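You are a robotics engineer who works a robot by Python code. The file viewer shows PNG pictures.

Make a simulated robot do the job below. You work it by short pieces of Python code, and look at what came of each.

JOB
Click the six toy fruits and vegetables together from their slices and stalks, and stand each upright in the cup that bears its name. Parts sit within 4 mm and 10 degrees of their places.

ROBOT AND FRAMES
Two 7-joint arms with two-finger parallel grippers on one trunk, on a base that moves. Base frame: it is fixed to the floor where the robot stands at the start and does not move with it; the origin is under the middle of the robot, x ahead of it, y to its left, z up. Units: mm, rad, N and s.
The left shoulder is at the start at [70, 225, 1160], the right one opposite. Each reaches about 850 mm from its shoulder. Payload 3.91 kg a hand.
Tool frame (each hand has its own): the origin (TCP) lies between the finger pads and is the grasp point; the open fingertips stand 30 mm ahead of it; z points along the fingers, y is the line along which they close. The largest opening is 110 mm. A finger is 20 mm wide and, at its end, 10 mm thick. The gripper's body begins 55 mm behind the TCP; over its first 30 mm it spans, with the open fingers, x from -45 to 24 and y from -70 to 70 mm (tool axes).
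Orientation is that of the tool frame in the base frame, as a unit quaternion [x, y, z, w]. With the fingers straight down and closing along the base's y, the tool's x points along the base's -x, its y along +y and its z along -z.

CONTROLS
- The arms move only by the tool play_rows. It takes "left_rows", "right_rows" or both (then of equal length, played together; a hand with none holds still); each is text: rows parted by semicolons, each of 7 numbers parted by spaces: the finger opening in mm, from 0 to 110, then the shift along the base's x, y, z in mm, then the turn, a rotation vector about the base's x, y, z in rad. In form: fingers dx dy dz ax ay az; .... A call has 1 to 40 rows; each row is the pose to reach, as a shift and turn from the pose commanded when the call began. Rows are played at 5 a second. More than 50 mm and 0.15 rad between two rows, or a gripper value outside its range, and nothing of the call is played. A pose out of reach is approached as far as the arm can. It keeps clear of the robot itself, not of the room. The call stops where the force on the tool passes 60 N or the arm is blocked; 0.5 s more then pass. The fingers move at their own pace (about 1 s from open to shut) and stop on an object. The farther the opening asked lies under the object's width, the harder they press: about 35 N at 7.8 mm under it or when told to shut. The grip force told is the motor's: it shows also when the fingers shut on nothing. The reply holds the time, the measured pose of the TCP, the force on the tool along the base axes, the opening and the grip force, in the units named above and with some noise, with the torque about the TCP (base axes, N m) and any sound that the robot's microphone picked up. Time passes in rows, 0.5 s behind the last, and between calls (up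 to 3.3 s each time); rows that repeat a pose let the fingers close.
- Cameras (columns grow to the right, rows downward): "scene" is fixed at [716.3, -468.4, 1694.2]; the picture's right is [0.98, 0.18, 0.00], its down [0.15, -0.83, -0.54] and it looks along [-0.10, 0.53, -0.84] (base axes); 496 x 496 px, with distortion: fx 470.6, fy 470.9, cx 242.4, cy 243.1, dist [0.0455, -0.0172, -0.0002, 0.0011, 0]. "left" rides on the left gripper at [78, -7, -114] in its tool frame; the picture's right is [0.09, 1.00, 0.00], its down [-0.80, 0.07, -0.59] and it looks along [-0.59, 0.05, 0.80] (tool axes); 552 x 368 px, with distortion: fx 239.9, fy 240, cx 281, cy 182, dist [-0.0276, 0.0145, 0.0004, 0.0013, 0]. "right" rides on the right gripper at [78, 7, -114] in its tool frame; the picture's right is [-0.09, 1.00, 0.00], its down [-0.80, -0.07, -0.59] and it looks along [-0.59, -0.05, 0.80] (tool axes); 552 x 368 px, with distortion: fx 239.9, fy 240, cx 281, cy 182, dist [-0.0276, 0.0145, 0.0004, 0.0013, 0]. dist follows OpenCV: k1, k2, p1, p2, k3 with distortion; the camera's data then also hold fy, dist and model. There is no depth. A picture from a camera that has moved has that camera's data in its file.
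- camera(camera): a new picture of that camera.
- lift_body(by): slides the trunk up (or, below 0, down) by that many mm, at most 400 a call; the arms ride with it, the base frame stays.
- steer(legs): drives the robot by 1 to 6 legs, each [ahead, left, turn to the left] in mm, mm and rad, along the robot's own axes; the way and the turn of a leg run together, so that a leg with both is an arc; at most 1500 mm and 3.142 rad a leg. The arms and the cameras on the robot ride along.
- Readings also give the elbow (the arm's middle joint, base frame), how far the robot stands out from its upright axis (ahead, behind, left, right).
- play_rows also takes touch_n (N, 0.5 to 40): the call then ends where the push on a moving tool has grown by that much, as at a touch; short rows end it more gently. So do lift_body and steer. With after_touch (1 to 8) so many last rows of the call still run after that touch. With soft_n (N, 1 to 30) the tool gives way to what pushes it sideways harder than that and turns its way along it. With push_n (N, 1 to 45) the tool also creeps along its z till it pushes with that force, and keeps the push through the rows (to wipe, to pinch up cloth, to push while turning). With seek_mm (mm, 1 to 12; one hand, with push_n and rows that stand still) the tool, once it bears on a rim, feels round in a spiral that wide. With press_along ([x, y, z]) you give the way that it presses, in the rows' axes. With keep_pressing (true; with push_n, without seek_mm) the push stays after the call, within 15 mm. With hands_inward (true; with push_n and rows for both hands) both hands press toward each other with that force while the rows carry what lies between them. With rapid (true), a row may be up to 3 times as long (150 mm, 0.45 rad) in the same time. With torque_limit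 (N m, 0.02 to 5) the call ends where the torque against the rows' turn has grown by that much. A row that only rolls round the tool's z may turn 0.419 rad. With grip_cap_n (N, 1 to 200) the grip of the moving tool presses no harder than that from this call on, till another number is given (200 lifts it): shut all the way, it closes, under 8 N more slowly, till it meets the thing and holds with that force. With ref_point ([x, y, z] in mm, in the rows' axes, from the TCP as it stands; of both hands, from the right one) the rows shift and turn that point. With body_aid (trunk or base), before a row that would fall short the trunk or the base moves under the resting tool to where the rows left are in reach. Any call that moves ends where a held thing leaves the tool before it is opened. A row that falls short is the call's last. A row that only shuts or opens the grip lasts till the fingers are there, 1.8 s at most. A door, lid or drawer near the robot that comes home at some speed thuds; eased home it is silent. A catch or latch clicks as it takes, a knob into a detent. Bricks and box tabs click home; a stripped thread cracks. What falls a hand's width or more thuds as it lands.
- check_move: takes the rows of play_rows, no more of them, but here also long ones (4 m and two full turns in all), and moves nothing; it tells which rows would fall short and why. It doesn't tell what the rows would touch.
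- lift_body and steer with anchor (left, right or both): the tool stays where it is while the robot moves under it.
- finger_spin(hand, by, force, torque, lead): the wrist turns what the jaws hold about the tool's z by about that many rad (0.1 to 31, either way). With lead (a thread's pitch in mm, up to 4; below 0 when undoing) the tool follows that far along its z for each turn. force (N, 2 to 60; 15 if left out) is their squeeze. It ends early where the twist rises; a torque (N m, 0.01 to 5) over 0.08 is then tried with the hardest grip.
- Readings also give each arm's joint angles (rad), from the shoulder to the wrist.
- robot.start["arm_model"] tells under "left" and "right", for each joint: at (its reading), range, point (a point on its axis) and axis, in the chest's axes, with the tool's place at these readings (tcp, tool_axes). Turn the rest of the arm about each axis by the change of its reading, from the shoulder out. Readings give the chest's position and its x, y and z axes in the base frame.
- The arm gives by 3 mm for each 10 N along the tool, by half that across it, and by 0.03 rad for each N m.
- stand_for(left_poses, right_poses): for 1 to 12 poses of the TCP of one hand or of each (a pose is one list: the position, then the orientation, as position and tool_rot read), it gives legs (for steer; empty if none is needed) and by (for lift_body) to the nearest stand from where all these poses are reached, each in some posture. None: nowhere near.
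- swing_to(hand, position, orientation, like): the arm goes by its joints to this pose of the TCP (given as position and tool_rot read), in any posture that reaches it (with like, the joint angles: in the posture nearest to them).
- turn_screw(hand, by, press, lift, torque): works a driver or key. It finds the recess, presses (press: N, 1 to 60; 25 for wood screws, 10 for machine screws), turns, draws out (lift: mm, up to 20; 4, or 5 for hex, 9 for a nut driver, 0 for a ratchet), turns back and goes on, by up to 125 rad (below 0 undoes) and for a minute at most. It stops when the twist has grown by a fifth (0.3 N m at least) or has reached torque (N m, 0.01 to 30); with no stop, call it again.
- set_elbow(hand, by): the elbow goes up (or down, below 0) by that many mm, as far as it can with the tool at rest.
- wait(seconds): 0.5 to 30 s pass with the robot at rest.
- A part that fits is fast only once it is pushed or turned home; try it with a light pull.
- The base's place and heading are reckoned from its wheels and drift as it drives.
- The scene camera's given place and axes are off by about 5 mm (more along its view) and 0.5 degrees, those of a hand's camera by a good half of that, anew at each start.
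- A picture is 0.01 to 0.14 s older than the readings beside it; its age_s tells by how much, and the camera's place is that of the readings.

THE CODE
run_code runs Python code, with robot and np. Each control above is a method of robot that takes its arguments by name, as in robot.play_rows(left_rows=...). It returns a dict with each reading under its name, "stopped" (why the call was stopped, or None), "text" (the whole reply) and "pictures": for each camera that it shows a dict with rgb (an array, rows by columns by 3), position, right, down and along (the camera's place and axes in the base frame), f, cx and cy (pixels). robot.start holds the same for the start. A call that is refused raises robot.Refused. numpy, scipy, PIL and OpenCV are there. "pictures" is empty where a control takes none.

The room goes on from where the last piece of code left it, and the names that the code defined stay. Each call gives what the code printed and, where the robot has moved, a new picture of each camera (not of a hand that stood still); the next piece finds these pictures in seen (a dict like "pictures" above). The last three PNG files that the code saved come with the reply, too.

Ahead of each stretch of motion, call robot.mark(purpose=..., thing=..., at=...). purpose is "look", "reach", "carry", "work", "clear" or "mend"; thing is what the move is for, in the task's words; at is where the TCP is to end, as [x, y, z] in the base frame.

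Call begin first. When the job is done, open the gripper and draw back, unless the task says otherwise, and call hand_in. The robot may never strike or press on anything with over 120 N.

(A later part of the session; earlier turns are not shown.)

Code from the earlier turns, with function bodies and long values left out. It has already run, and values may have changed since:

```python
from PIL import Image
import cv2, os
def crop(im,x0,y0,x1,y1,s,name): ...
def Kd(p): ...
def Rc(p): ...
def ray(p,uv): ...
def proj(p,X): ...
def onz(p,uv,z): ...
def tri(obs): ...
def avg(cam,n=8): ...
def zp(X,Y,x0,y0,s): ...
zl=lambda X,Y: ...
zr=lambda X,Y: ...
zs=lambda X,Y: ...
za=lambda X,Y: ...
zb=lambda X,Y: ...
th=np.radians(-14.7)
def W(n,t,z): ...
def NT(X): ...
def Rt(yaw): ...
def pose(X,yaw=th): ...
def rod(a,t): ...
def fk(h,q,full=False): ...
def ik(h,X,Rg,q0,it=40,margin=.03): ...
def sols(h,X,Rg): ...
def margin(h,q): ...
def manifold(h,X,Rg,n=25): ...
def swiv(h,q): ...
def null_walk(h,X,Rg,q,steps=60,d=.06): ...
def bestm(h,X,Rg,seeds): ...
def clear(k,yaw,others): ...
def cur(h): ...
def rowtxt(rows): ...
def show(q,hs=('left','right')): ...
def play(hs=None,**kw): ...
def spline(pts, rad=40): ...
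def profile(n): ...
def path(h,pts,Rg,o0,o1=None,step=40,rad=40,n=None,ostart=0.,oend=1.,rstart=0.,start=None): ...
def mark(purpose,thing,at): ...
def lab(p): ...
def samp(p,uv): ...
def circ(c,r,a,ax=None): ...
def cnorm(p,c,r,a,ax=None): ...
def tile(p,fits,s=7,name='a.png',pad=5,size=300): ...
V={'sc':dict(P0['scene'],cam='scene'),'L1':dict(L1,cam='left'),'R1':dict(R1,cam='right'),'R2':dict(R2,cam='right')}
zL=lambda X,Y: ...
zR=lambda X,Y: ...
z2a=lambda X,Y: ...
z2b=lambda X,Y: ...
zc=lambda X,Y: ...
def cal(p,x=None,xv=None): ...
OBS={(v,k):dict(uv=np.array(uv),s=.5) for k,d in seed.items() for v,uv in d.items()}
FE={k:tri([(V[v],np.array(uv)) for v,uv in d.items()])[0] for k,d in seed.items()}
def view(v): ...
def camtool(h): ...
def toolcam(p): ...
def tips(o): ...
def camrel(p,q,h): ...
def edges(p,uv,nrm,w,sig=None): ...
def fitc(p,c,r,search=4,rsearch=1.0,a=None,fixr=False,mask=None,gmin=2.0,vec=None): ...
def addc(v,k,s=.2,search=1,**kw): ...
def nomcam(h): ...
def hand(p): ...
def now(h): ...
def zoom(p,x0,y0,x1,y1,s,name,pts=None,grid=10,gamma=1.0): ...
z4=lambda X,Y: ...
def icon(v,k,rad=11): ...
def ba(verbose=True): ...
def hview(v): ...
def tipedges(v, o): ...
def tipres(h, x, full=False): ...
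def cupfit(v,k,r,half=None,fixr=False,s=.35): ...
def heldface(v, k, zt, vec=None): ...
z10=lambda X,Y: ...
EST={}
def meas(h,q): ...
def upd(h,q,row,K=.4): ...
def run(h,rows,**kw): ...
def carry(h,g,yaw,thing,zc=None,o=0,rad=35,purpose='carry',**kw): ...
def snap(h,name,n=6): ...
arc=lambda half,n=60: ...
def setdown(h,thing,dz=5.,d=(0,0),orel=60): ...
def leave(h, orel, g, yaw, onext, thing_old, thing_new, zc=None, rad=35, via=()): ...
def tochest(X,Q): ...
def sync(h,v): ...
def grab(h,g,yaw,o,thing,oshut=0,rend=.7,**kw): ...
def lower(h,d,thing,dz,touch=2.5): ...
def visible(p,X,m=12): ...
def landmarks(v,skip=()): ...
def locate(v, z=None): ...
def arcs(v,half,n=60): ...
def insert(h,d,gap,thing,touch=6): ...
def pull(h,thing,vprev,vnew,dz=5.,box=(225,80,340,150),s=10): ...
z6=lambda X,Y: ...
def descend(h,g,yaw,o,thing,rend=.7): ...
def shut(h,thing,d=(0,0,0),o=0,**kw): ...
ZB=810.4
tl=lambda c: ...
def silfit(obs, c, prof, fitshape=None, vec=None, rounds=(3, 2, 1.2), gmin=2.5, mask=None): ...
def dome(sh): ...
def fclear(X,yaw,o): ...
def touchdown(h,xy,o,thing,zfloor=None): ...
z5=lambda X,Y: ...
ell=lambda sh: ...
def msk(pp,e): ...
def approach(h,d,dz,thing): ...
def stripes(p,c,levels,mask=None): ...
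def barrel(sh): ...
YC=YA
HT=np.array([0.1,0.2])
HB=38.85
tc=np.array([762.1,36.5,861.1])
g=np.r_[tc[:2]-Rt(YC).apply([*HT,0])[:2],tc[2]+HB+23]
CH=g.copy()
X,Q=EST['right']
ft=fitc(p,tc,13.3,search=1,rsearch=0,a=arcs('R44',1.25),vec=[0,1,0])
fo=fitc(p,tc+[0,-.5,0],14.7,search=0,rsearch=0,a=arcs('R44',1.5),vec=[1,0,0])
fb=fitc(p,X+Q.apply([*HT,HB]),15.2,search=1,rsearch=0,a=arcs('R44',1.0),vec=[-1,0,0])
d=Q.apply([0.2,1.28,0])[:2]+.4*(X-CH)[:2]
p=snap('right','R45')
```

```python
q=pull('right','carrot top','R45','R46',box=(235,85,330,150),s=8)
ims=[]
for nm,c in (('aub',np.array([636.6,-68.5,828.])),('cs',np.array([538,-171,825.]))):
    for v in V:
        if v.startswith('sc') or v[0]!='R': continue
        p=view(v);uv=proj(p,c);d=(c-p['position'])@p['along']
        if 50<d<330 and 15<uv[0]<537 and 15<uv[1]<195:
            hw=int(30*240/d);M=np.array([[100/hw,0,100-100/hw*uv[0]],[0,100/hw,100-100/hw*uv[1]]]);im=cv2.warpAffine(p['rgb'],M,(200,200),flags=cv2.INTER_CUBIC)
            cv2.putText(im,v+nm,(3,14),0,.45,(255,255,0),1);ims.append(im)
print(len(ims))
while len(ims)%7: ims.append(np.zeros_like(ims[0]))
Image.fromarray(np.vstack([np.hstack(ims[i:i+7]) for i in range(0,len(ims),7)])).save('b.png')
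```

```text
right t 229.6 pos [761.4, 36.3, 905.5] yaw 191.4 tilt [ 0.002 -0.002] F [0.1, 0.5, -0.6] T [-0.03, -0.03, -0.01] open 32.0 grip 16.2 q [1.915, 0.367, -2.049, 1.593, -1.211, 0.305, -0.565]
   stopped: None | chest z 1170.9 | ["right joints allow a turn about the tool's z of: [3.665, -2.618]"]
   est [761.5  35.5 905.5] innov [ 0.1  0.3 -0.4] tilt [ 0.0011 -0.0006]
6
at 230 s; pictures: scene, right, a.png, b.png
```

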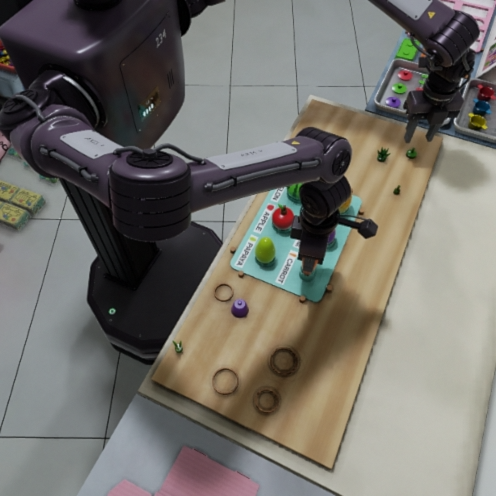

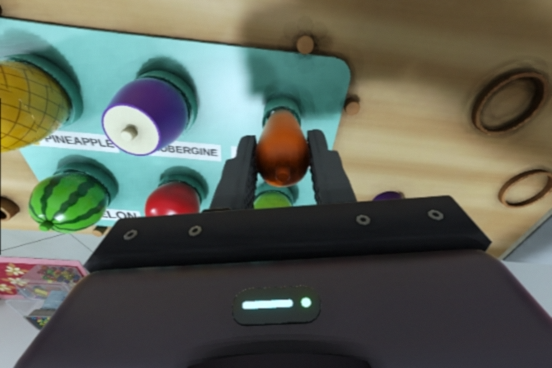

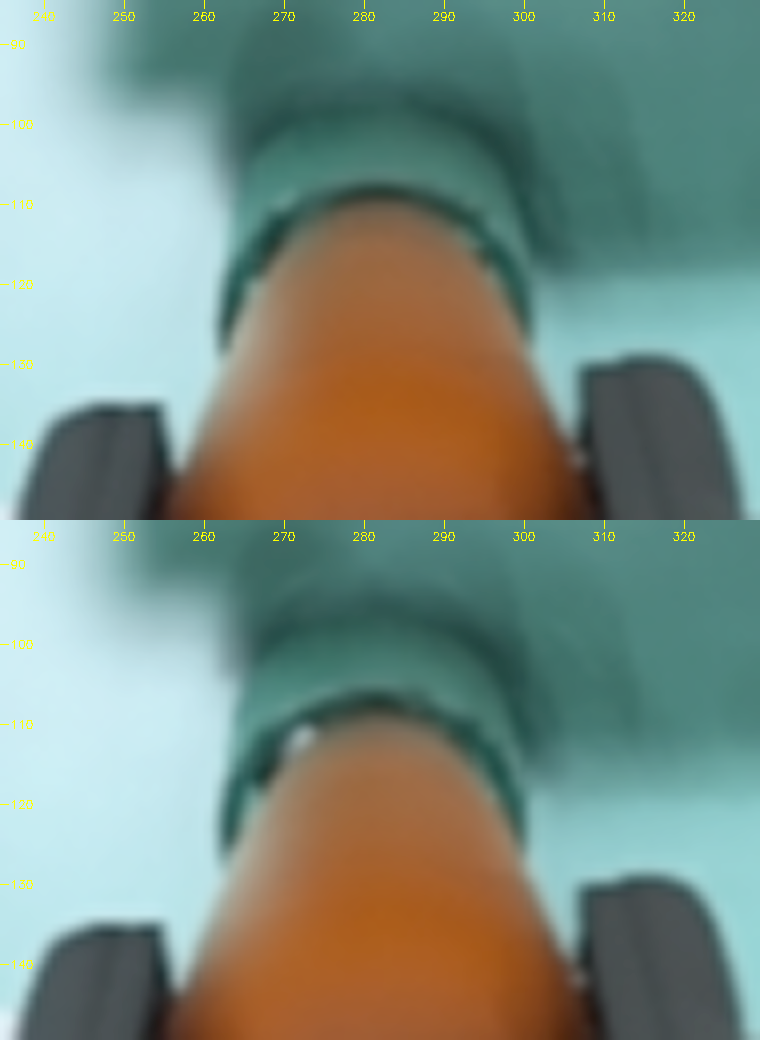

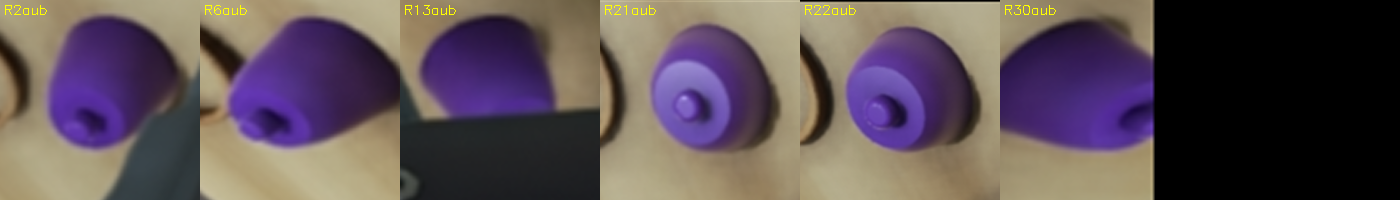

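```python
setdown('right','carrot',dz=5.,d=(0,0))
YT=th+np.radians(-180)
g=np.r_[636.6,-68.5,892.]
q=leave('right',52,g,YT,52,'carrot','aubergine top',zc=950)
p=snap('right','R47');X,Q=EST['right']
fits={};landmarks('R47');locate('R47');p=view('R47');X,Q=hview('R47')
f=fitc(p,[636.6,-68.5,ZB],18.3,search=3,rsearch=.5,a=arcs('R47',1.5),vec=[0,-.6,.8]);print(f['c'],f['r'],f['res'],tl(f['c']))
f2=fitc(p,[636.6,-68.5,838.7],10.7,search=3,rsearch=.5);print(f2['c'],f2['r'],f2['res'],tl(f2['c']))
tile(None,{'b':(p,f),'t':(p,f2)},size=450)
```

```text
right t 230.3 pos [760.7, 35.7, 901.0] yaw 191.4 tilt [ 0.002 -0.002] F [1.1, -0.7, 0.3] T [0.01, -0.01, 0.03] open 32.0 grip 16.3 q [1.906, 0.365, -2.053, 1.593, -1.204, 0.297, -0.564]
   stopped: None | chest z 1170.9 | ["right joints allow a turn about the tool's z of: [3.665, -2.618]"]
   est [761.3  35.6 900.7] innov [-0.4  0.2  0.3] tilt [ 0.0011 -0.0015]
right t 231.1 pos [761.1, 36.0, 901.4] yaw 191.4 tilt [-0.    -0.004] F [0.1, 0.7, 0.0] T [0.02, 0.02, 0.0] open 52.0 grip 0.1 q [1.906, 0.363, -2.051, 1.592, -1.206, 0.298, -0.564]
   stopped: None | chest z 1170.9 | ["right joints allow a turn about the tool's z of: [3.665, -2.618]"]
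   est [761.4  35.7 900.9] innov [0.1 0.4 0.6] tilt [ 0.0004 -0.0025]
aim [636.6 -68.5 892. ]
right t 233.8 pos [640.0, -67.2, 891.3] yaw 180.0 tilt [-0.002 -0.004] F [0.2, -0.5, -0.2] T [0.0, -0.01, -0.01] open 52.0 grip 0.0 q [2.04, 0.866, -2.192, 2.056, -1.211, 0.145, -0.454]
   stopped: None | chest z 1170.1 | ["right joints allow a turn about the tool's z of: [3.491, -2.618]"]
   est [641.1 -67.  891.5] innov [ 4.5  1.5 -1.4] tilt [-0.0005 -0.0008]
R47 i_pap [637.3 105.4 815.4] [-2.7 -2.1]
R47 i_car [729.2  79.9 816. ] [-0.7 -1. ]
locate R47 ['i_pap', 'i_car'] [ 2.26  1.28 -1.92 -0.16  1.14 -1.88] res [ 4.5  1.5 -0.9 -0.6] [640.42 -69.27 893.78]
[636.27335661 -69.251332   810.4       ] 18.26271193146072 0.12262787827796352 [-3.98480691  0.96915447 83.3803169 ]
[635.0113067  -68.93329823 838.7       ] 10.80087980312037 0.08614384247628626 [-5.29734438  0.99817794 55.08084131]
at 234 s; pictures: scene, right, a.png
```

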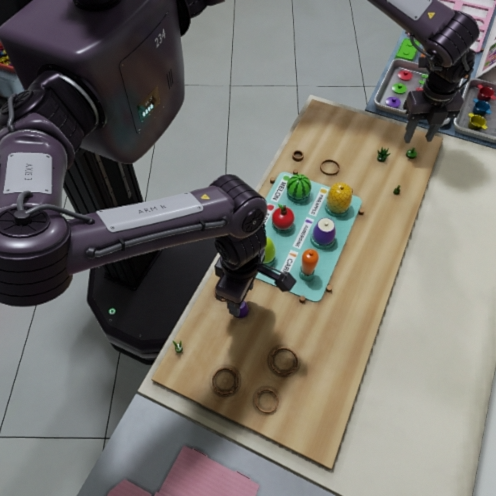

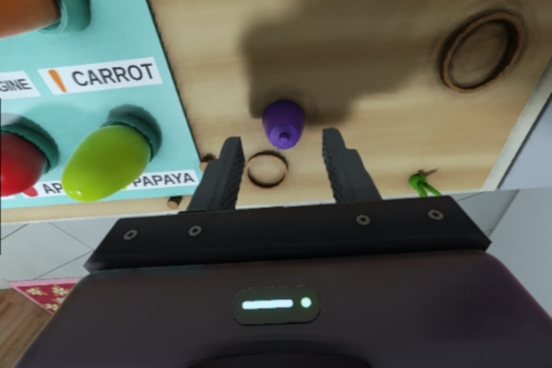

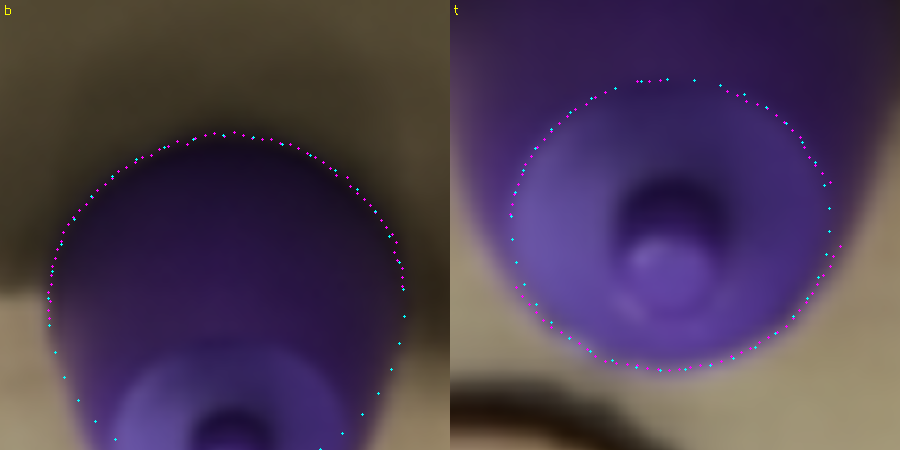

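```python
OBS.pop(('R47','i_pap'),None);locate('R47');sync('right','R47');p=view('R47');X,Q=EST['right']
f=fitc(p,[636.6,-68.5,ZB],18.3,search=3,rsearch=.5,a=arcs('R47',1.5),vec=[0,-.6,.8]);print(f['c'],f['r'],f['res'],tl(f['c']))
f2=fitc(p,[636.6,-68.5,838.7],10.7,search=3,rsearch=.5);print(f2['c'],f2['r'],f2['res'],tl(f2['c']))
tg=(f['c'][:2]+f2['c'][:2])/2
aim=tg+.5*(X[:2]-g[:2]);print(tg,aim)
q=touchdown('right',aim,52,'aubergine top')
p=snap('right','R48');X,Q=EST['right']
f=fitc(p,np.r_[tg,X[2]-30.9],18.3,search=4,rsearch=.5,a=arcs('R48',1.4),vec=[0,-.6,.8]);print(f['c'],f['r'],f['res'],tl(f['c']))
f2=fitc(p,np.r_[tg,X[2]-30.9+28.3],10.7,search=5,rsearch=.5);print(f2['c'],f2['r'],f2['res'],tl(f2['c']))
tile(None,{'b':(p,f),'t':(p,f2)},size=450)
```

```text
locate R47 ['i_car'] [ 0.1   0.44  0.29 -0.39  0.27 -0.25] res [0.  0.1] [640.56 -66.91 891.52]
[637.26135517 -67.19448628 810.4       ] 18.051284286053228 0.1226282188995057 [-3.065391    1.03067704 81.11936907]
[636.17331035 -66.916313   838.7       ] 10.655403365285258 0.08410934441448503 [-4.20649369  1.06353006 52.82011065]
[636.71733276 -67.05539964] [638.69597303 -66.26134417]
aim [638.7 -66.3 841.2]
right t 237.3 pos [637.2, -68.0, 841.5] yaw 180.0 tilt [-0.002 -0.004] F [-0.3, 0.5, 0.0] T [0.03, -0.01, -0.01] open 52.0 grip 0.0 q [1.913, 0.857, -2.21, 2.019, -1.14, 0.04, -0.478]
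   stopped: stopped in row 14 (right hand): the force on the tool changed by as much as was asked; the commanded pose now lies on the row's line, as far along as the tool got | chest z 1167.8 | ["right joints allow a turn about the tool's z of: [3.491, -2.618]", "stopped in row 14 (right hand): the force on the tool changed by as much as was asked; the commanded pose now lies on the row's line, as far along as the tool got"]
   est [638.2 -67.2 841.5] innov [-1.2 -2.3  3.3] tilt [-0.0014 -0.0013]
[638.90198067 -67.54425587 810.60604247] 17.926557232165518 0.16975062612479594 [ 0.77995342  0.13814619 30.89951053]
[637.46657528 -66.84840074 838.90604247] 10.343809861504567 0.12327443940661603 [-0.81247255 -0.12711705  2.60059858]
at 237 s; pictures: scene, right, a.png
```

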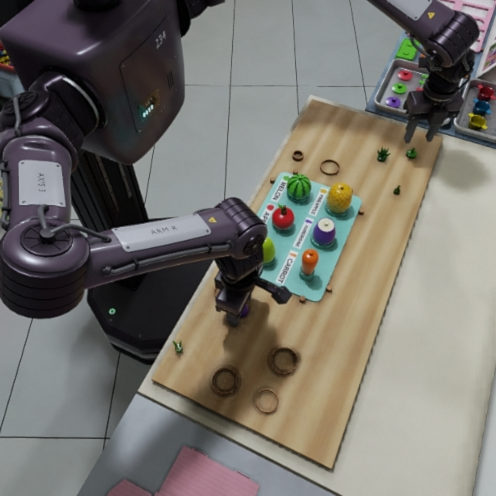

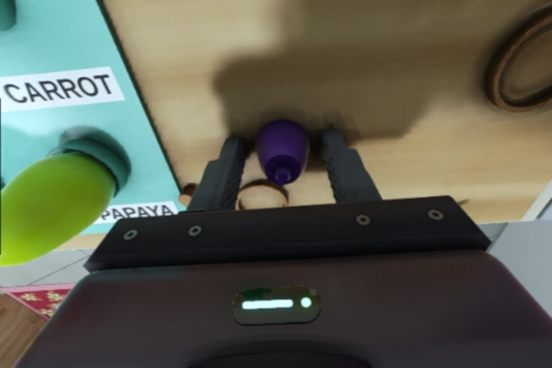

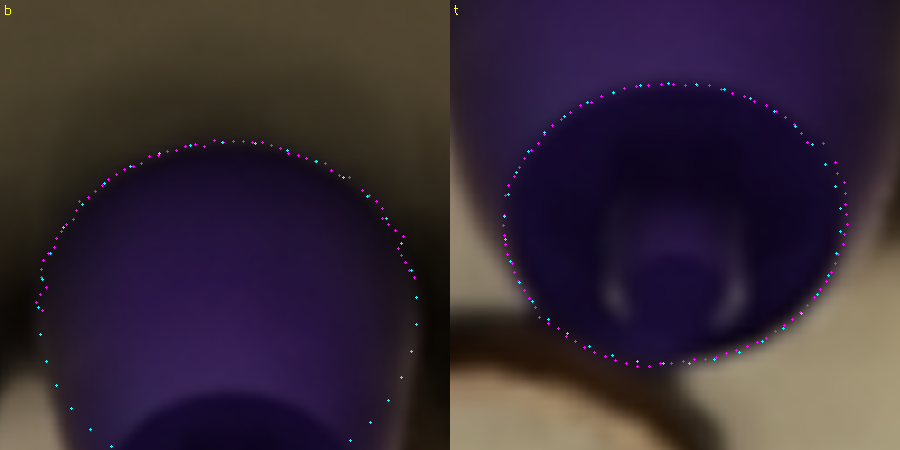

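```python
q=shut('right','aubergine top',grip_cap_n=7)
p=snap('right','R49');X,Q=EST['right']
f=fitc(p,X+Q.apply([.5,0,30.9]),18.1,search=2,rsearch=.5,a=arcs('R49',1.2),vec=[0,-.6,.8]);print(f['c'],f['r'],f['res'],tl(f['c']))
f2=fitc(p,X+Q.apply([-.8,0,2.6]),10.4,search=2,rsearch=.5);print(f2['c'],f2['r'],f2['res'],tl(f2['c']))
a=zoom(V['R48'],245,105,320,195,8,None,gamma=.6,grid=5);b=zoom(p,245,105,320,195,8,None,gamma=.6,grid=5,pts=proj(p,circ(f['c'],f['r'],np.linspace(0,6.28,40))));Image.fromarray(np.hstack([a,b])).save('a.png')
for v in ('R44','R45','R46'):
    if v!='R44': fits={};landmarks(v,skip=('i_pine','i_apple','i_melon','i_pap','i_car'));locate(v)
    ff=fitc(view(v),FE['aub_mid_c'],17.1,search=3,rsearch=.5,vec=[0,.6,-.8]);print(v,ff['c'],ff['r'])
```

```text
right t 239.2 pos [637.1, -68.6, 842.4] yaw 180.2 tilt [0.002 0.002] F [0.3, 0.6, 0.3] T [-0.03, -0.02, -0.05] open 35.6 grip 4.5 q [1.913, 0.862, -2.21, 2.023, -1.138, 0.037, -0.482]
   stopped: None | chest z 1167.9 | ["right joints allow a turn about the tool's z of: [3.491, -2.618]"]
   est [637.6 -67.6 841.8] innov [-1.6 -1.2  0.7] tilt [-0.0001 -0.0001]
[638.67140027 -68.08741866 810.88999619] 17.697151110599695 0.11930476830972775 [ 1.17871376  0.15072303 30.89999847]
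[637.11294443 -67.36050617 839.19004371] 10.394093612419493 0.17222353486989492 [-0.51349814 -0.15652971  2.59996507]
R44 [786.39230968 130.50268837 872.4       ] 16.909844918447515
R45 i_aub [754.  174.9 816.2] [-0.9 -2. ]
R45 d2 [759.9 -24.4 821.5] 5.87 0.07 90
R45 d4 [812.3  10.7 821.1] 5.99 0.14 90
locate R45 ['i_aub', 'd2', 'd4'] [ 0.63 -0.02 -0.1  -0.35  1.16 -5.2 ] res [ 0.5  4.1 -3.2 -0.   1.1 -2.2] [761.4   34.6  900.82]
R45 [785.62333682 131.36466943 872.4       ] 17.145866977099537
R46 i_aub [754.1 174.8 816.2] [-0.9 -2.1]
R46 d2 [759.2 -23.9 821.5] 5.88 0.11 89
R46 d4 [811.7  11.1 821.1] 5.99 0.13 90
locate R46 ['i_aub', 'd2', 'd4'] [ 0.91 -0.44 -0.57  0.05  1.17 -5.62] res [ 0.4  6.3 -2.9 -0.3  1.4 -2. ] [762.05  34.36 905.74]
R46 [785.93400747 131.52694829 872.4       ] 17.13850596745818
at 239 s; pictures: scene, right, a.png
```

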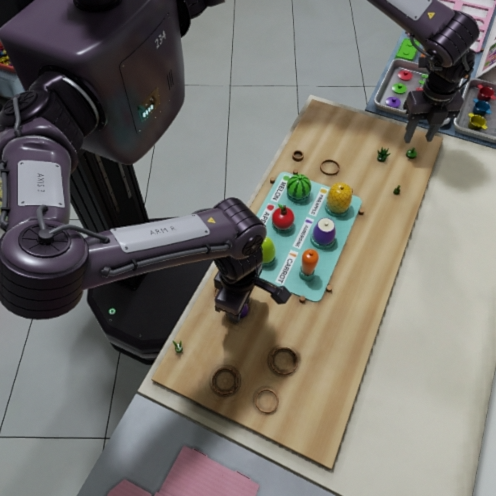

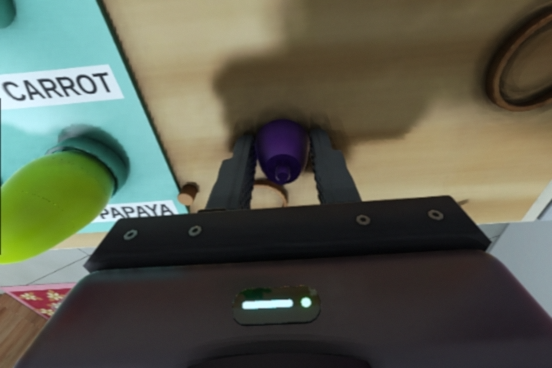

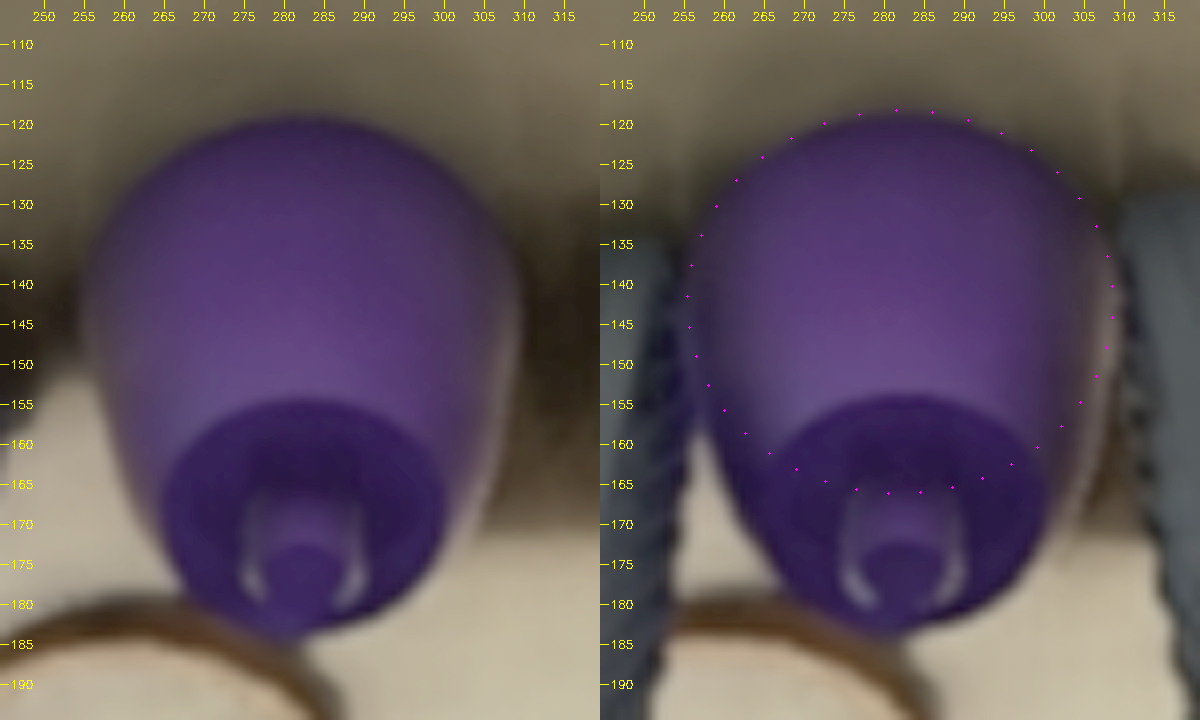

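```python
HT=np.array([0.7,0.1]);HB=31.1
tc=np.array([786.6,131.0,872.4])
g=np.r_[tc[:2]-Rt(YT).apply([*HT,0])[:2],tc[2]+HB+23];CH=g.copy()
q=carry('right',g,YT,'aubergine top',zc=950)
snap('right','R50');fits={};landmarks('R50',skip=('i_aub','i_pap','i_apple'));locate('R50');print(EST['right'][0]);
p=view('R50');X,Q=hview('R50')
zoom(p,240,90,325,195,9,'a.png',pts=np.vstack([proj(p,circ(tc,17.1,np.linspace(0,6.28,40))),proj(p,circ(X+Q.apply([*HT,HB]),18.2,np.linspace(0,6.28,40)))]),gamma=.7,grid=5)
```

```text
aim [785.9 131.3 926.5]
right t 242.3 pos [786.3, 130.8, 926.4] yaw 179.5 tilt [0.004 0.001] F [-1.1, 0.5, -0.3] T [0.01, -0.01, 0.01] open 35.6 grip 5.0 q [1.932, 0.089, -2.011, 1.422, -1.216, 0.407, -0.241]
   stopped: None | chest z 1170.3 | ["right joints allow a turn about the tool's z of: [3.316, -3.142]"]
   est [786.1 131.  926.4] innov [ 0.5 -0.7 -0.1] tilt [0.0017 0.0006]
R50 i_pine [775.6 270.  815.8] [0.7 1.4]
R50 d2 [759.9 -24.4 821.5] 5.84 0.11 88
R50 d4 [812.2  10.7 821.1] 5.92 0.16 90
  dropped d4
R50 d7 [838.6 280.3 821.1] 5.81 0.11 90
R50 d8 [867.1 224.2 821.3] 5.82 0.15 87
locate R50 ['i_pine', 'd2', 'd7', 'd8'] [-0.14 -1.    0.17  0.37 -1.07  3.25] res [-1.4 -0.1 -0.   0.3  0.8 -0.1  0.3 -0.4] [786.94 130.99 925.68]
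[786.14318457 130.98597899 926.44305904]
at 242 s; pictures: scene, right, a.png
```

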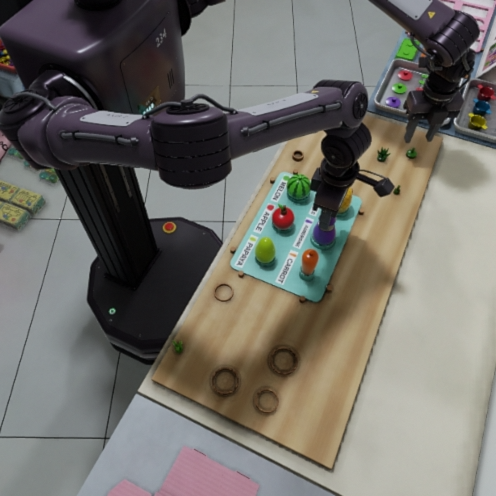

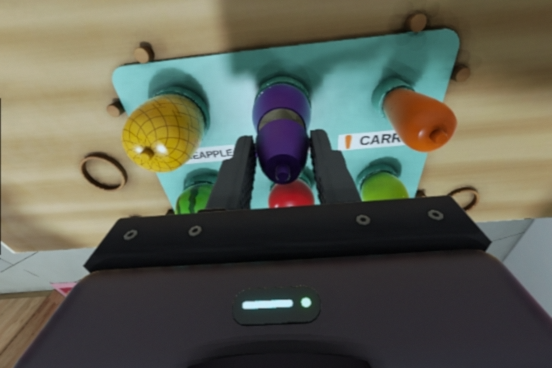

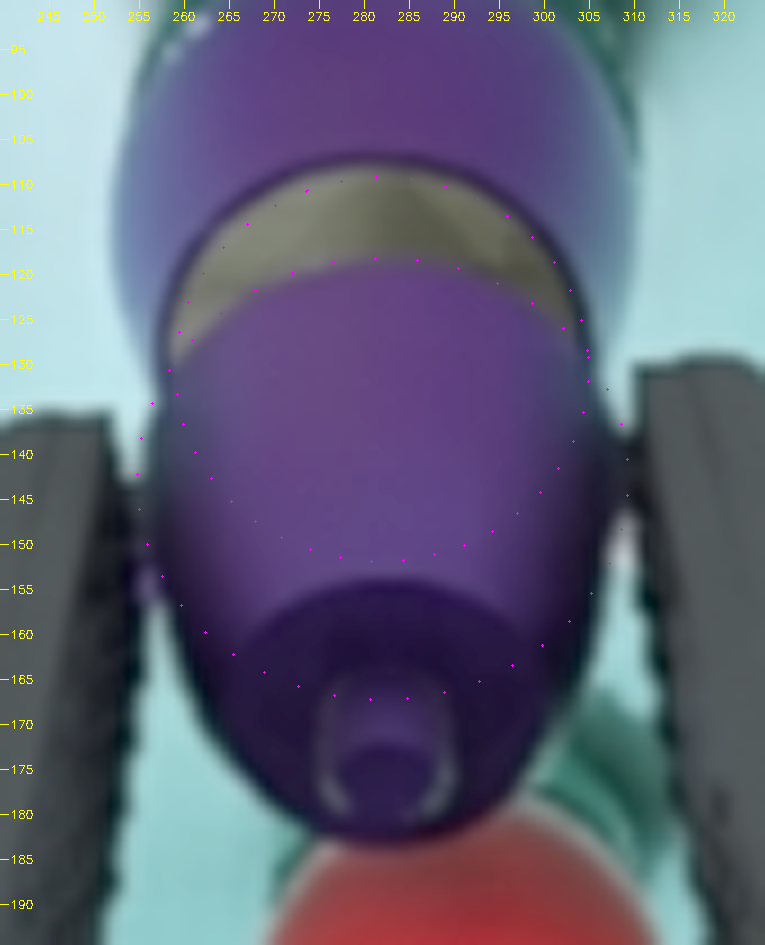

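```python
sync('right','R50');p=view('R50');X,Q=EST['right']
ft=fitc(p,tc,17.1,search=2,rsearch=0,a=arcs('R50',1.4),vec=[-.5,.4,-.7]);print('flesh',tl(ft['c']).round(2),ft['c'],ft['r'],ft['res'])
fo=fitc(p,ft['c'],18.2,search=0,rsearch=0,a=arcs('R50',1.4),vec=[.7,0,-.7]);print('outer',tl(fo['c']).round(2),fo['r'],fo['res'])
fb=fitc(p,X+Q.apply([*HT,HB]),18.2,search=1,rsearch=0,a=arcs('R50',1.05),vec=[0,-.6,.8]);print('held',tl(fb['c']).round(2),fb['r'],fb['res'])
for r_ in (17.8,18.1,18.4):
    b=fitc(p,fb['c'],r_,search=1,rsearch=0,a=arcs('R50',1.05),vec=[0,-.6,.8],fixr=True);print(r_,tl(b['c']).round(2),round(b['res'],2))
tile(None,{'t':(p,ft),'o':(p,fo),'b':(p,fb)},size=450);print(CH,X)
```

```text
flesh [ 0.87 -0.47 53.29] [787.98449838 131.18906939 872.4       ] 16.864072618305876 0.04007210407208407
outer [ 0.58 -0.52 53.28] 18.17230208905548 0.038709250653659065
held [ 0.93  0.22 31.1 ] 17.78882063783704 0.08101896524254958
17.8 [ 0.92  0.21 31.1 ] 0.08
18.1 [ 0.58  0.19 31.1 ] 0.11
18.4 [ 0.25  0.14 31.1 ] 0.13
[785.94828837 131.27435734 926.5       ] [786.93556812 130.98802624 925.68366206]
at 242 s; pictures: a.png
```

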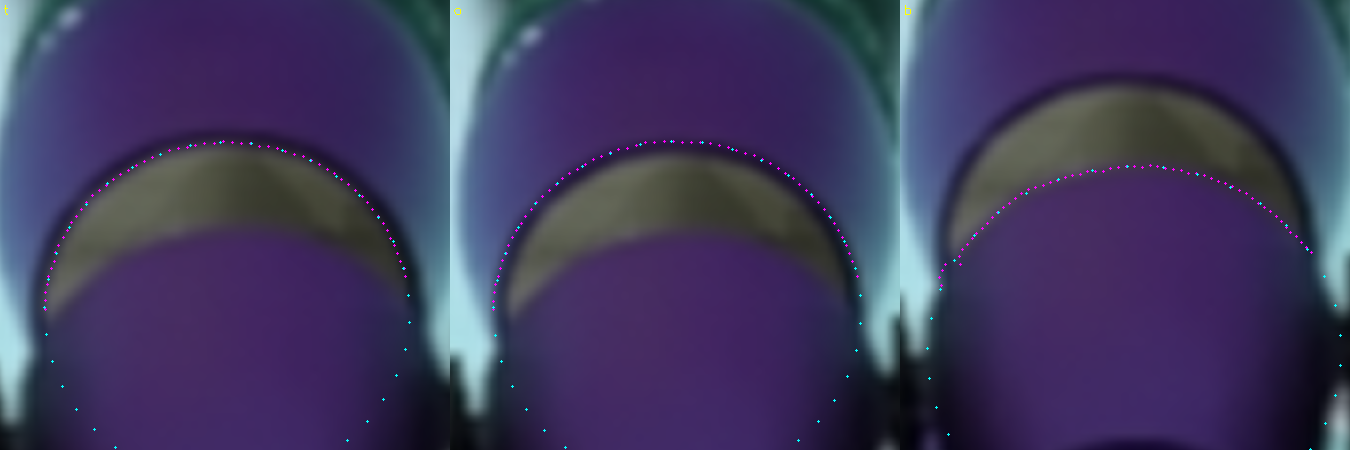

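```python
def insert(h,d,gap,thing,touch=6,**kw):
    zs_=list(np.arange(4,gap-8,4.5))+list(np.arange(gap-8,gap+6,2.))
    rows=[[0,*d,-z,0,0,0] for z in zs_];z0=EST[h][0][2]
    mark('work',thing,EST[h][0]+[*d,-gap])
    q=run(h,rows,touch_n=touch,**kw);print('gap left',round(gap-(z0-EST[h][0][2]),1),'SNAP' if 'snap' in q['text'] or 'click' in q['text'] else 'no sound');return q
FE['aub_mid_c']=np.array([787.8,131.2,872.4])
d=Q.apply([0.05,-0.68,0])[:2]+.3*np.array([.7,-.35]);print(d)
q=insert('right',d,22.3,'aubergine top',touch=5,grip_cap_n=9)
p=snap('right','R51');zoom(p,240,90,325,195,7,'a.png',gamma=.7,grid=5)
```

```text
[0.43470088 0.53874646]
right t 244.9 pos [784.6, 132.4, 905.2] yaw 179.6 tilt [ 0.002 -0.002] F [0.1, 0.2, 0.8] T [-0.03, 0.0, 0.01] open 35.6 grip 9.6 q [1.892, 0.082, -2.025, 1.415, -1.194, 0.374, -0.236]
   stopped: stopped in row 10 (right hand): the force on the tool changed by as much as was asked; the commanded pose now lies on the row's line, as far along as the tool got | chest z 1170.2 | ["right joints allow a turn about the tool's z of: [3.316, -3.142]", 'heard: snap', "stopped in row 10 (right hand): the force on the tool changed by as much as was asked; the commanded pose now lies on the row's line, as far along as the tool got"]
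   est [786.6 131.8 905. ] innov [-2.   0.7  5.6] tilt [ 0.002  -0.0011]
gap left 1.6 SNAP
at 245 s; pictures: scene, right, a.png
```

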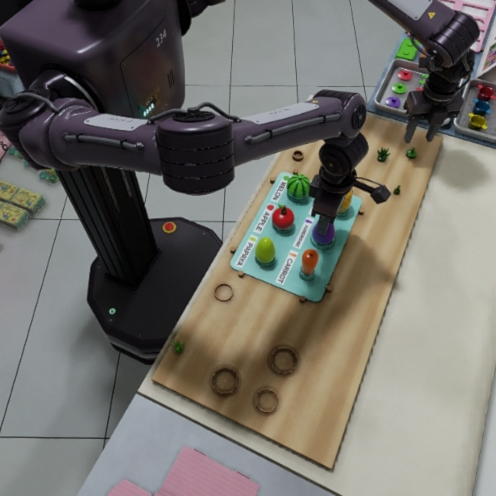

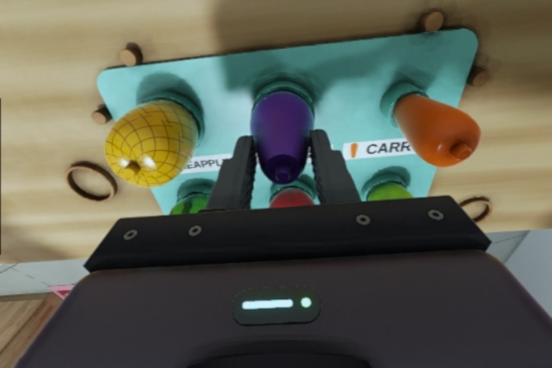

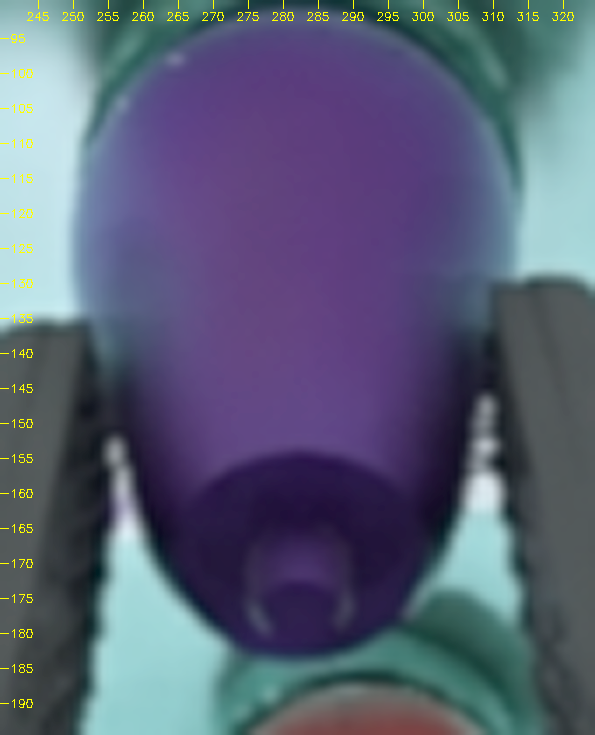

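```python
q=pull('right','aubergine top','R51','R52',box=(230,70,335,140),s=8)
ps=cal(dict(avg('scene',10),cam='scene'));V['sc5']=ps
uv=proj(ps,np.array([538,-171,825.]));print(uv)
a=zoom(ps,int(uv[0])-18,int(uv[1])-18,int(uv[0])+18,int(uv[1])+18,18,None,gamma=.8,grid=5)
b=zoom(view('R47'),402,162,450,210,13.5,None,gamma=.8,grid=5) if False else zoom(view('R47'),400,158,454,212,12,None,gamma=.8,grid=5)
Image.fromarray(np.hstack([a,b])).save('b.png');print(int(uv[0])-18,int(uv[1])-18)
```

```text
right t 245.7 pos [784.2, 133.3, 908.5] yaw 179.5 tilt [ 0.002 -0.   ] F [-0.5, -1.4, 0.1] T [-0.03, -0.03, 0.0] open 35.6 grip 9.9 q [1.899, 0.084, -2.019, 1.421, -1.199, 0.377, -0.236]
   stopped: None | chest z 1170.3 | ["right joints allow a turn about the tool's z of: [3.316, -3.142]"]
   est [785.8 132.1 909.4] innov [-2.   0.7 -1.6] tilt [ 0.0022 -0.001 ]
[178.89731228 346.15729667]
160 328
at 246 s; pictures: scene, right, a.png, b.png
```

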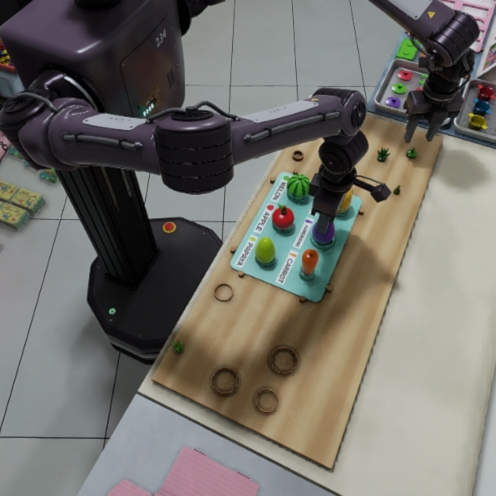

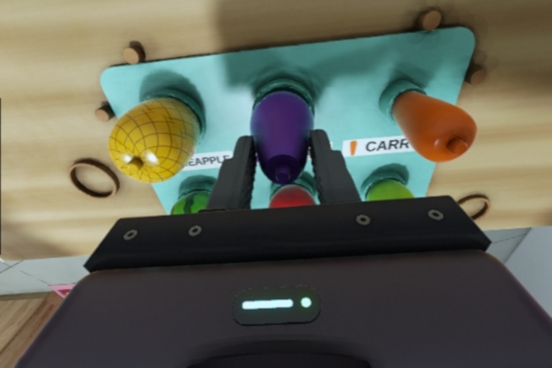

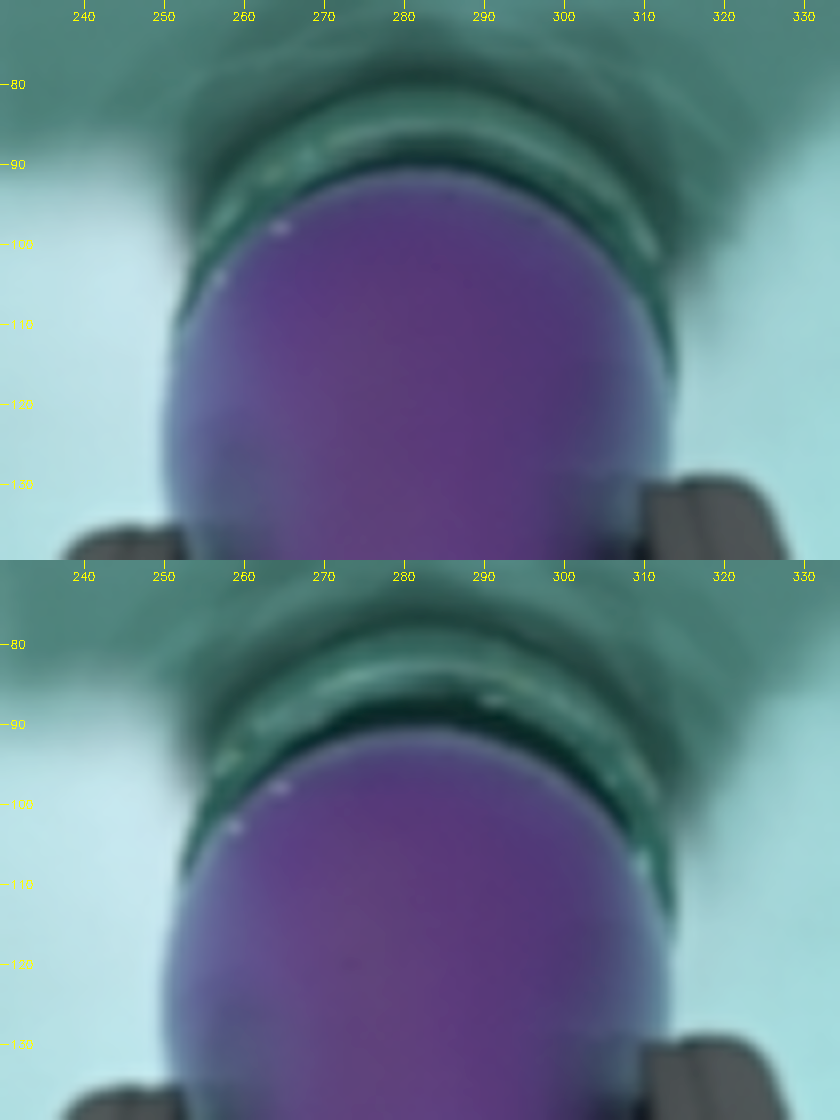

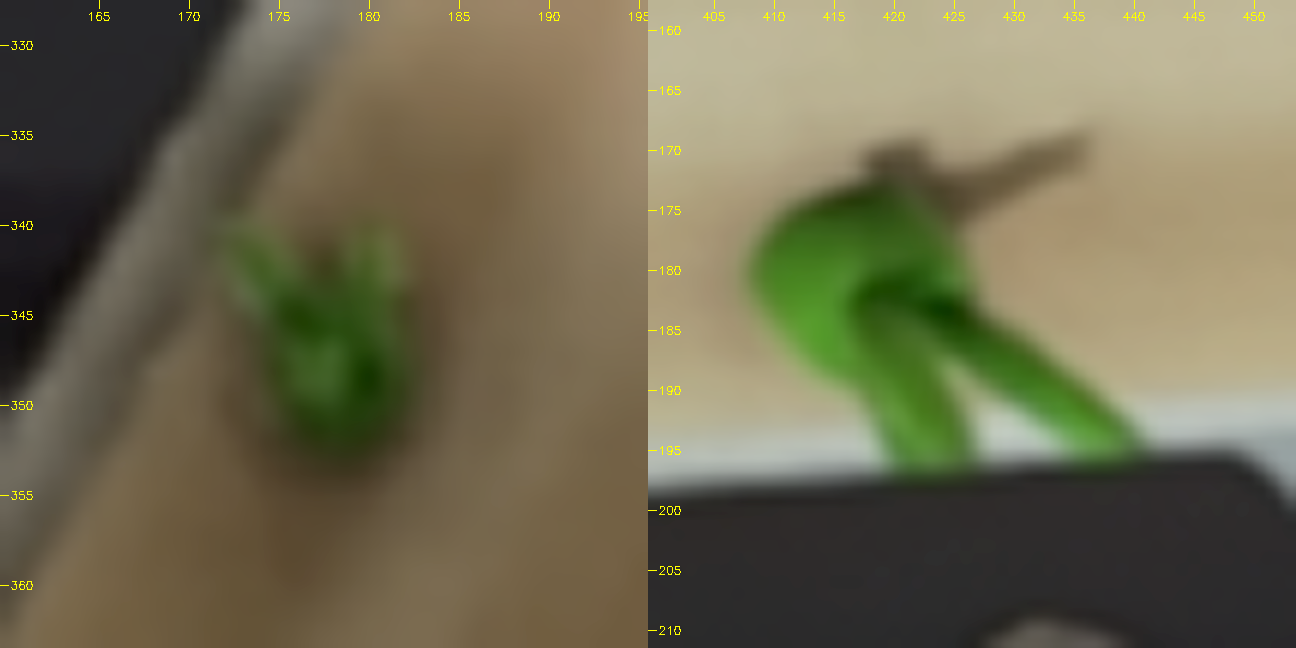

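```python
print([k for k in V if k.startswith('sc')])
p=view('R47');f=fitc(p,onz(p,np.array([416.5,180.]),ZB),8.5,search=2,rsearch=1,a=np.radians(np.linspace(-30,130,40)),vec=[0,.8,-.6]);print(f['c'],f['r'],f['res'])
ims=[]
for k in [k for k in V if k.startswith('sc')]:
    try: ps=view(k) if k!='sc5' else V[k]
    except Exception as e: ps=V[k]
    ims.append(zoom(ps,166,332,190,358,14,None,gamma=.8,grid=5,pts=proj(ps,circ(f['c'],f['r'],np.linspace(0,6.28,20)))))
Image.fromarray(np.hstack(ims[:4])).save('a.png');tile(None,{'b':(p,f)},name='b.png')
for v in V:
    if v[0]=='R':
        uv=proj(view(v),f['c']+[0,0,20]);
        if 0<uv[0]<552 and 0<uv[1]<215 and (f['c']-view(v)['position'])@view(v)['along']>0: print(v,uv)
```

```text
['sc', 'sc2', 'sc3', 'sc4', 'sc5']
[ 534.27770609 -170.39565692  810.4       ] 6.341746951376027 0.12588795857690682
R1 [101.18314648  62.99881312]
R10 [ 63.72797987 204.06502636]
R21 [207.14164772 199.86186072]
R47 [424.04862906 191.65553112]
at 246 s; pictures: a.png, b.png
```

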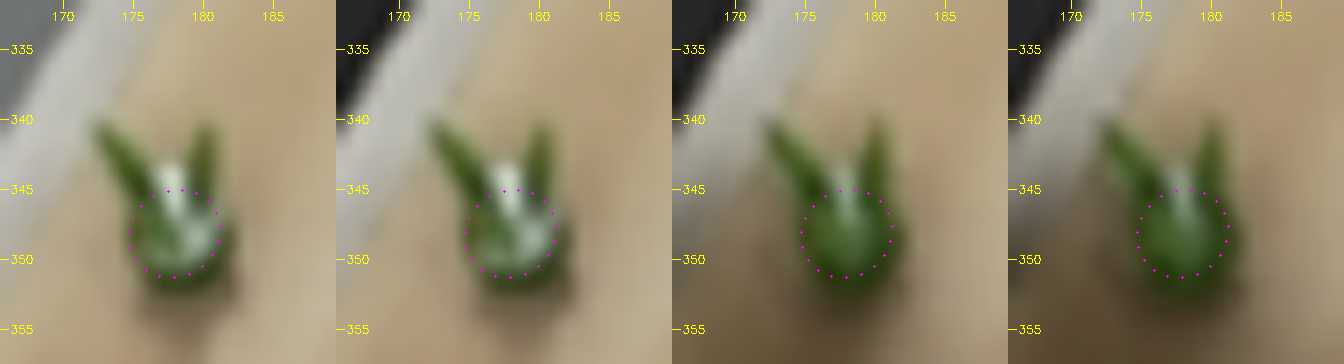

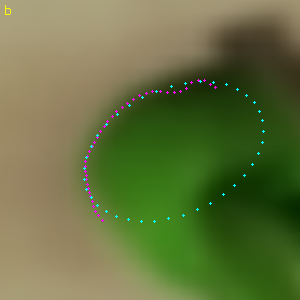

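```python
c0=np.array([534.0,-171.0,ZB]);ims=[]
for v in ('R1','R10','R21'):
    p=view(v);uv=proj(p,c0+[0,0,15]);x0,y0=int(uv[0])-22,int(uv[1])-22
    ims.append(zoom(p,x0,y0,x0+44,y0+44,11,None,gamma=.8,grid=5,pts=proj(p,np.vstack([circ(c0,7.2,np.linspace(0,6.28,20)),c0+np.outer([10,20,30,40],[0,0,1])]))));print(v,x0,y0,p['position'].round(0))
Image.fromarray(np.hstack(ims)).save('a.png')
ps=view('sc')
for h in (28,32,36,40,44):
    o=[onz(ps,np.array(u),ZB+h)-c0 for u in ([172.1,339.8],[180.3,339.7])]
    print(h,[(round(np.hypot(*x[:2]),1),round(np.degrees(np.arctan2(x[1],x[0])))) for x in o])
```

```text
R1 80 40 [ 570.  139. 1269.]
R10 45 179 [ 820. -199. 1019.]
R21 186 175 [ 688.  -78. 1019.]
28 [(np.float64(10.7), 150), (np.float64(10.4), 54)]
32 [(np.float64(9.3), 154), (np.float64(9.9), 45)]
36 [(np.float64(7.9), 160), (np.float64(9.6), 36)]
40 [(np.float64(6.6), 169), (np.float64(9.6), 26)]
44 [(np.float64(5.6), -178), (np.float64(9.9), 16)]
at 246 s; pictures: a.png
```

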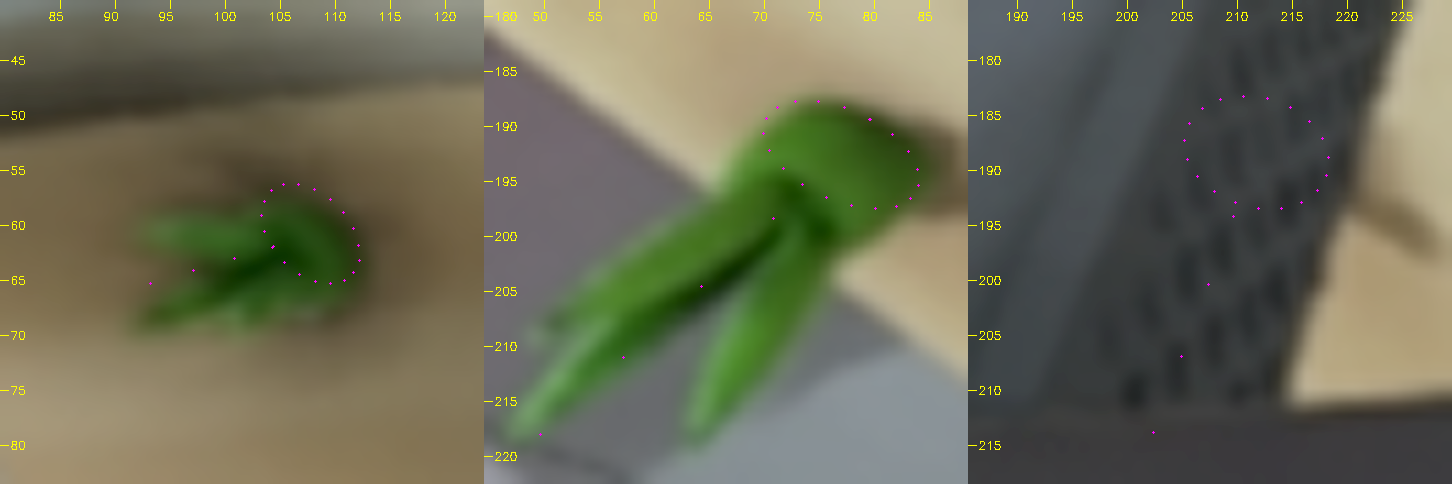

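```python
YS=th+np.radians(-190)
g=np.r_[533.8,-171.0,893.]
X=EST['right'][0]
rows=path('right',[np.r_[X[:2],955],np.r_[g[:2],955],g,g-[0,0,49]],Rt(YS),50,rad=35,start=EST['right'],rstart=.12)
t=robot.check_move(right_rows=rowtxt(rows))['text'];print(t[-300:])
if 'every row' in t:
    setdown('right','aubergine',dz=5.,d=(0,0))
    q=leave('right',50,g,YS,36,'aubergine','carrot stalk',zc=955)
    p=snap('right','R53');X,Q=EST['right']
    f=fitc(p,[533.8,-171,ZB],7.2,search=5,rsearch=0,a=arcs('R53',1.4),vec=[0,.8,-.6]);print(f['c'],f['r'],f['res'],tl(f['c']))
    zoom(p,250,95,315,160,12,'a.png',gamma=.7,grid=5,pts=proj(p,circ(f['c'],f['r'],np.linspace(0,6.28,30))))
```

```text
right hand would fall short: row 12 (row 12: joint 3, 5 at its end (1 is at the shoulder); short by 34.0 mm and 0.017 rad; another posture of the arm reaches the last pose; with body_aid the robot looks for a place from which the rows are in reach)
at 246 s; pictures: scene
```

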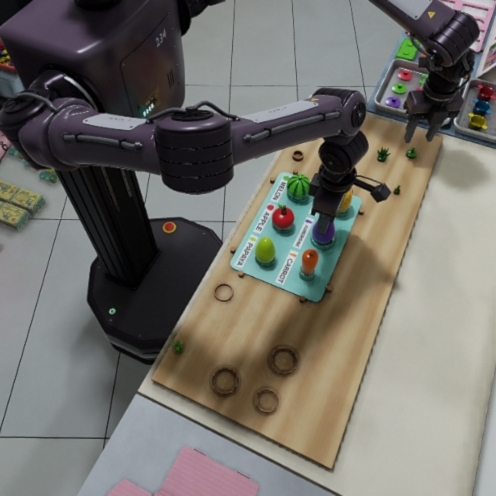

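```python
print(len(rows),np.round(np.array(rows)[:,1:4]+X,0))
def test(pts,yaw,**kw):
    rows=path('right',pts,Rt(th+np.radians(yaw)),50,rad=35,start=EST['right'],rstart=.12,**kw)
    t=robot.check_move(right_rows=rowtxt(rows))['text'];return rows,t[-260:]
for yaw in (-190,-160,-130):
    for nm,pts in (('hi',[np.r_[X[:2],955],np.r_[g[:2],955],g,g-[0,0,49]]),('slope',[np.r_[X[:2],955],np.r_[670,-10,950],np.r_[g[:2]+[12,12],905],g-[0,0,10],g-[0,0,49]])):
        rows,t=test(pts,yaw,step=30);print(yaw,nm,len(rows),t)
```

```text
15 [[ 786.  132.  927.]
 [ 774.  118.  952.]
 [ 749.   88.  955.]
 [ 724.   58.  955.]
 [ 699.   27.  955.]
 [ 674.   -3.  955.]
 [ 649.  -33.  955.]
 [ 624.  -63.  955.]
 [ 599.  -93.  955.]
 [ 574. -123.  955.]
 [ 548. -153.  954.]
 [ 534. -171.  926.]
 [ 534. -171.  887.]
 [ 534. -171.  858.]
 [ 534. -171.  844.]]
-190 hi 20 right hand would fall short: row 15, 16 (row 15: joint 3, 5 at its end (1 is at the shoulder); short by 4.0 mm and 0.0 rad; another posture of the arm reaches the last pose; with body_aid the robot looks for a place from which the rows are in reach)
-190 slope 18 every row is in reach
-160 hi 20 right hand would fall short: row 15, 16 (row 15: joint 3, 5 at its end (1 is at the shoulder); short by 4.0 mm and 0.0 rad; another posture of the arm reaches the last pose; with body_aid the robot looks for a place from which the rows are in reach)
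-160 slope 18 every row is in reach
-130 hi 20 right hand would fall short: row 15, 16 (row 15: joint 3, 5 at its end (1 is at the shoulder); short by 3.0 mm and 0.0 rad; another posture of the arm reaches the last pose; with body_aid the robot looks for a place from which the rows are in reach)
-130 slope 18 every row is in reach
at 246 s; pictures: scene
```

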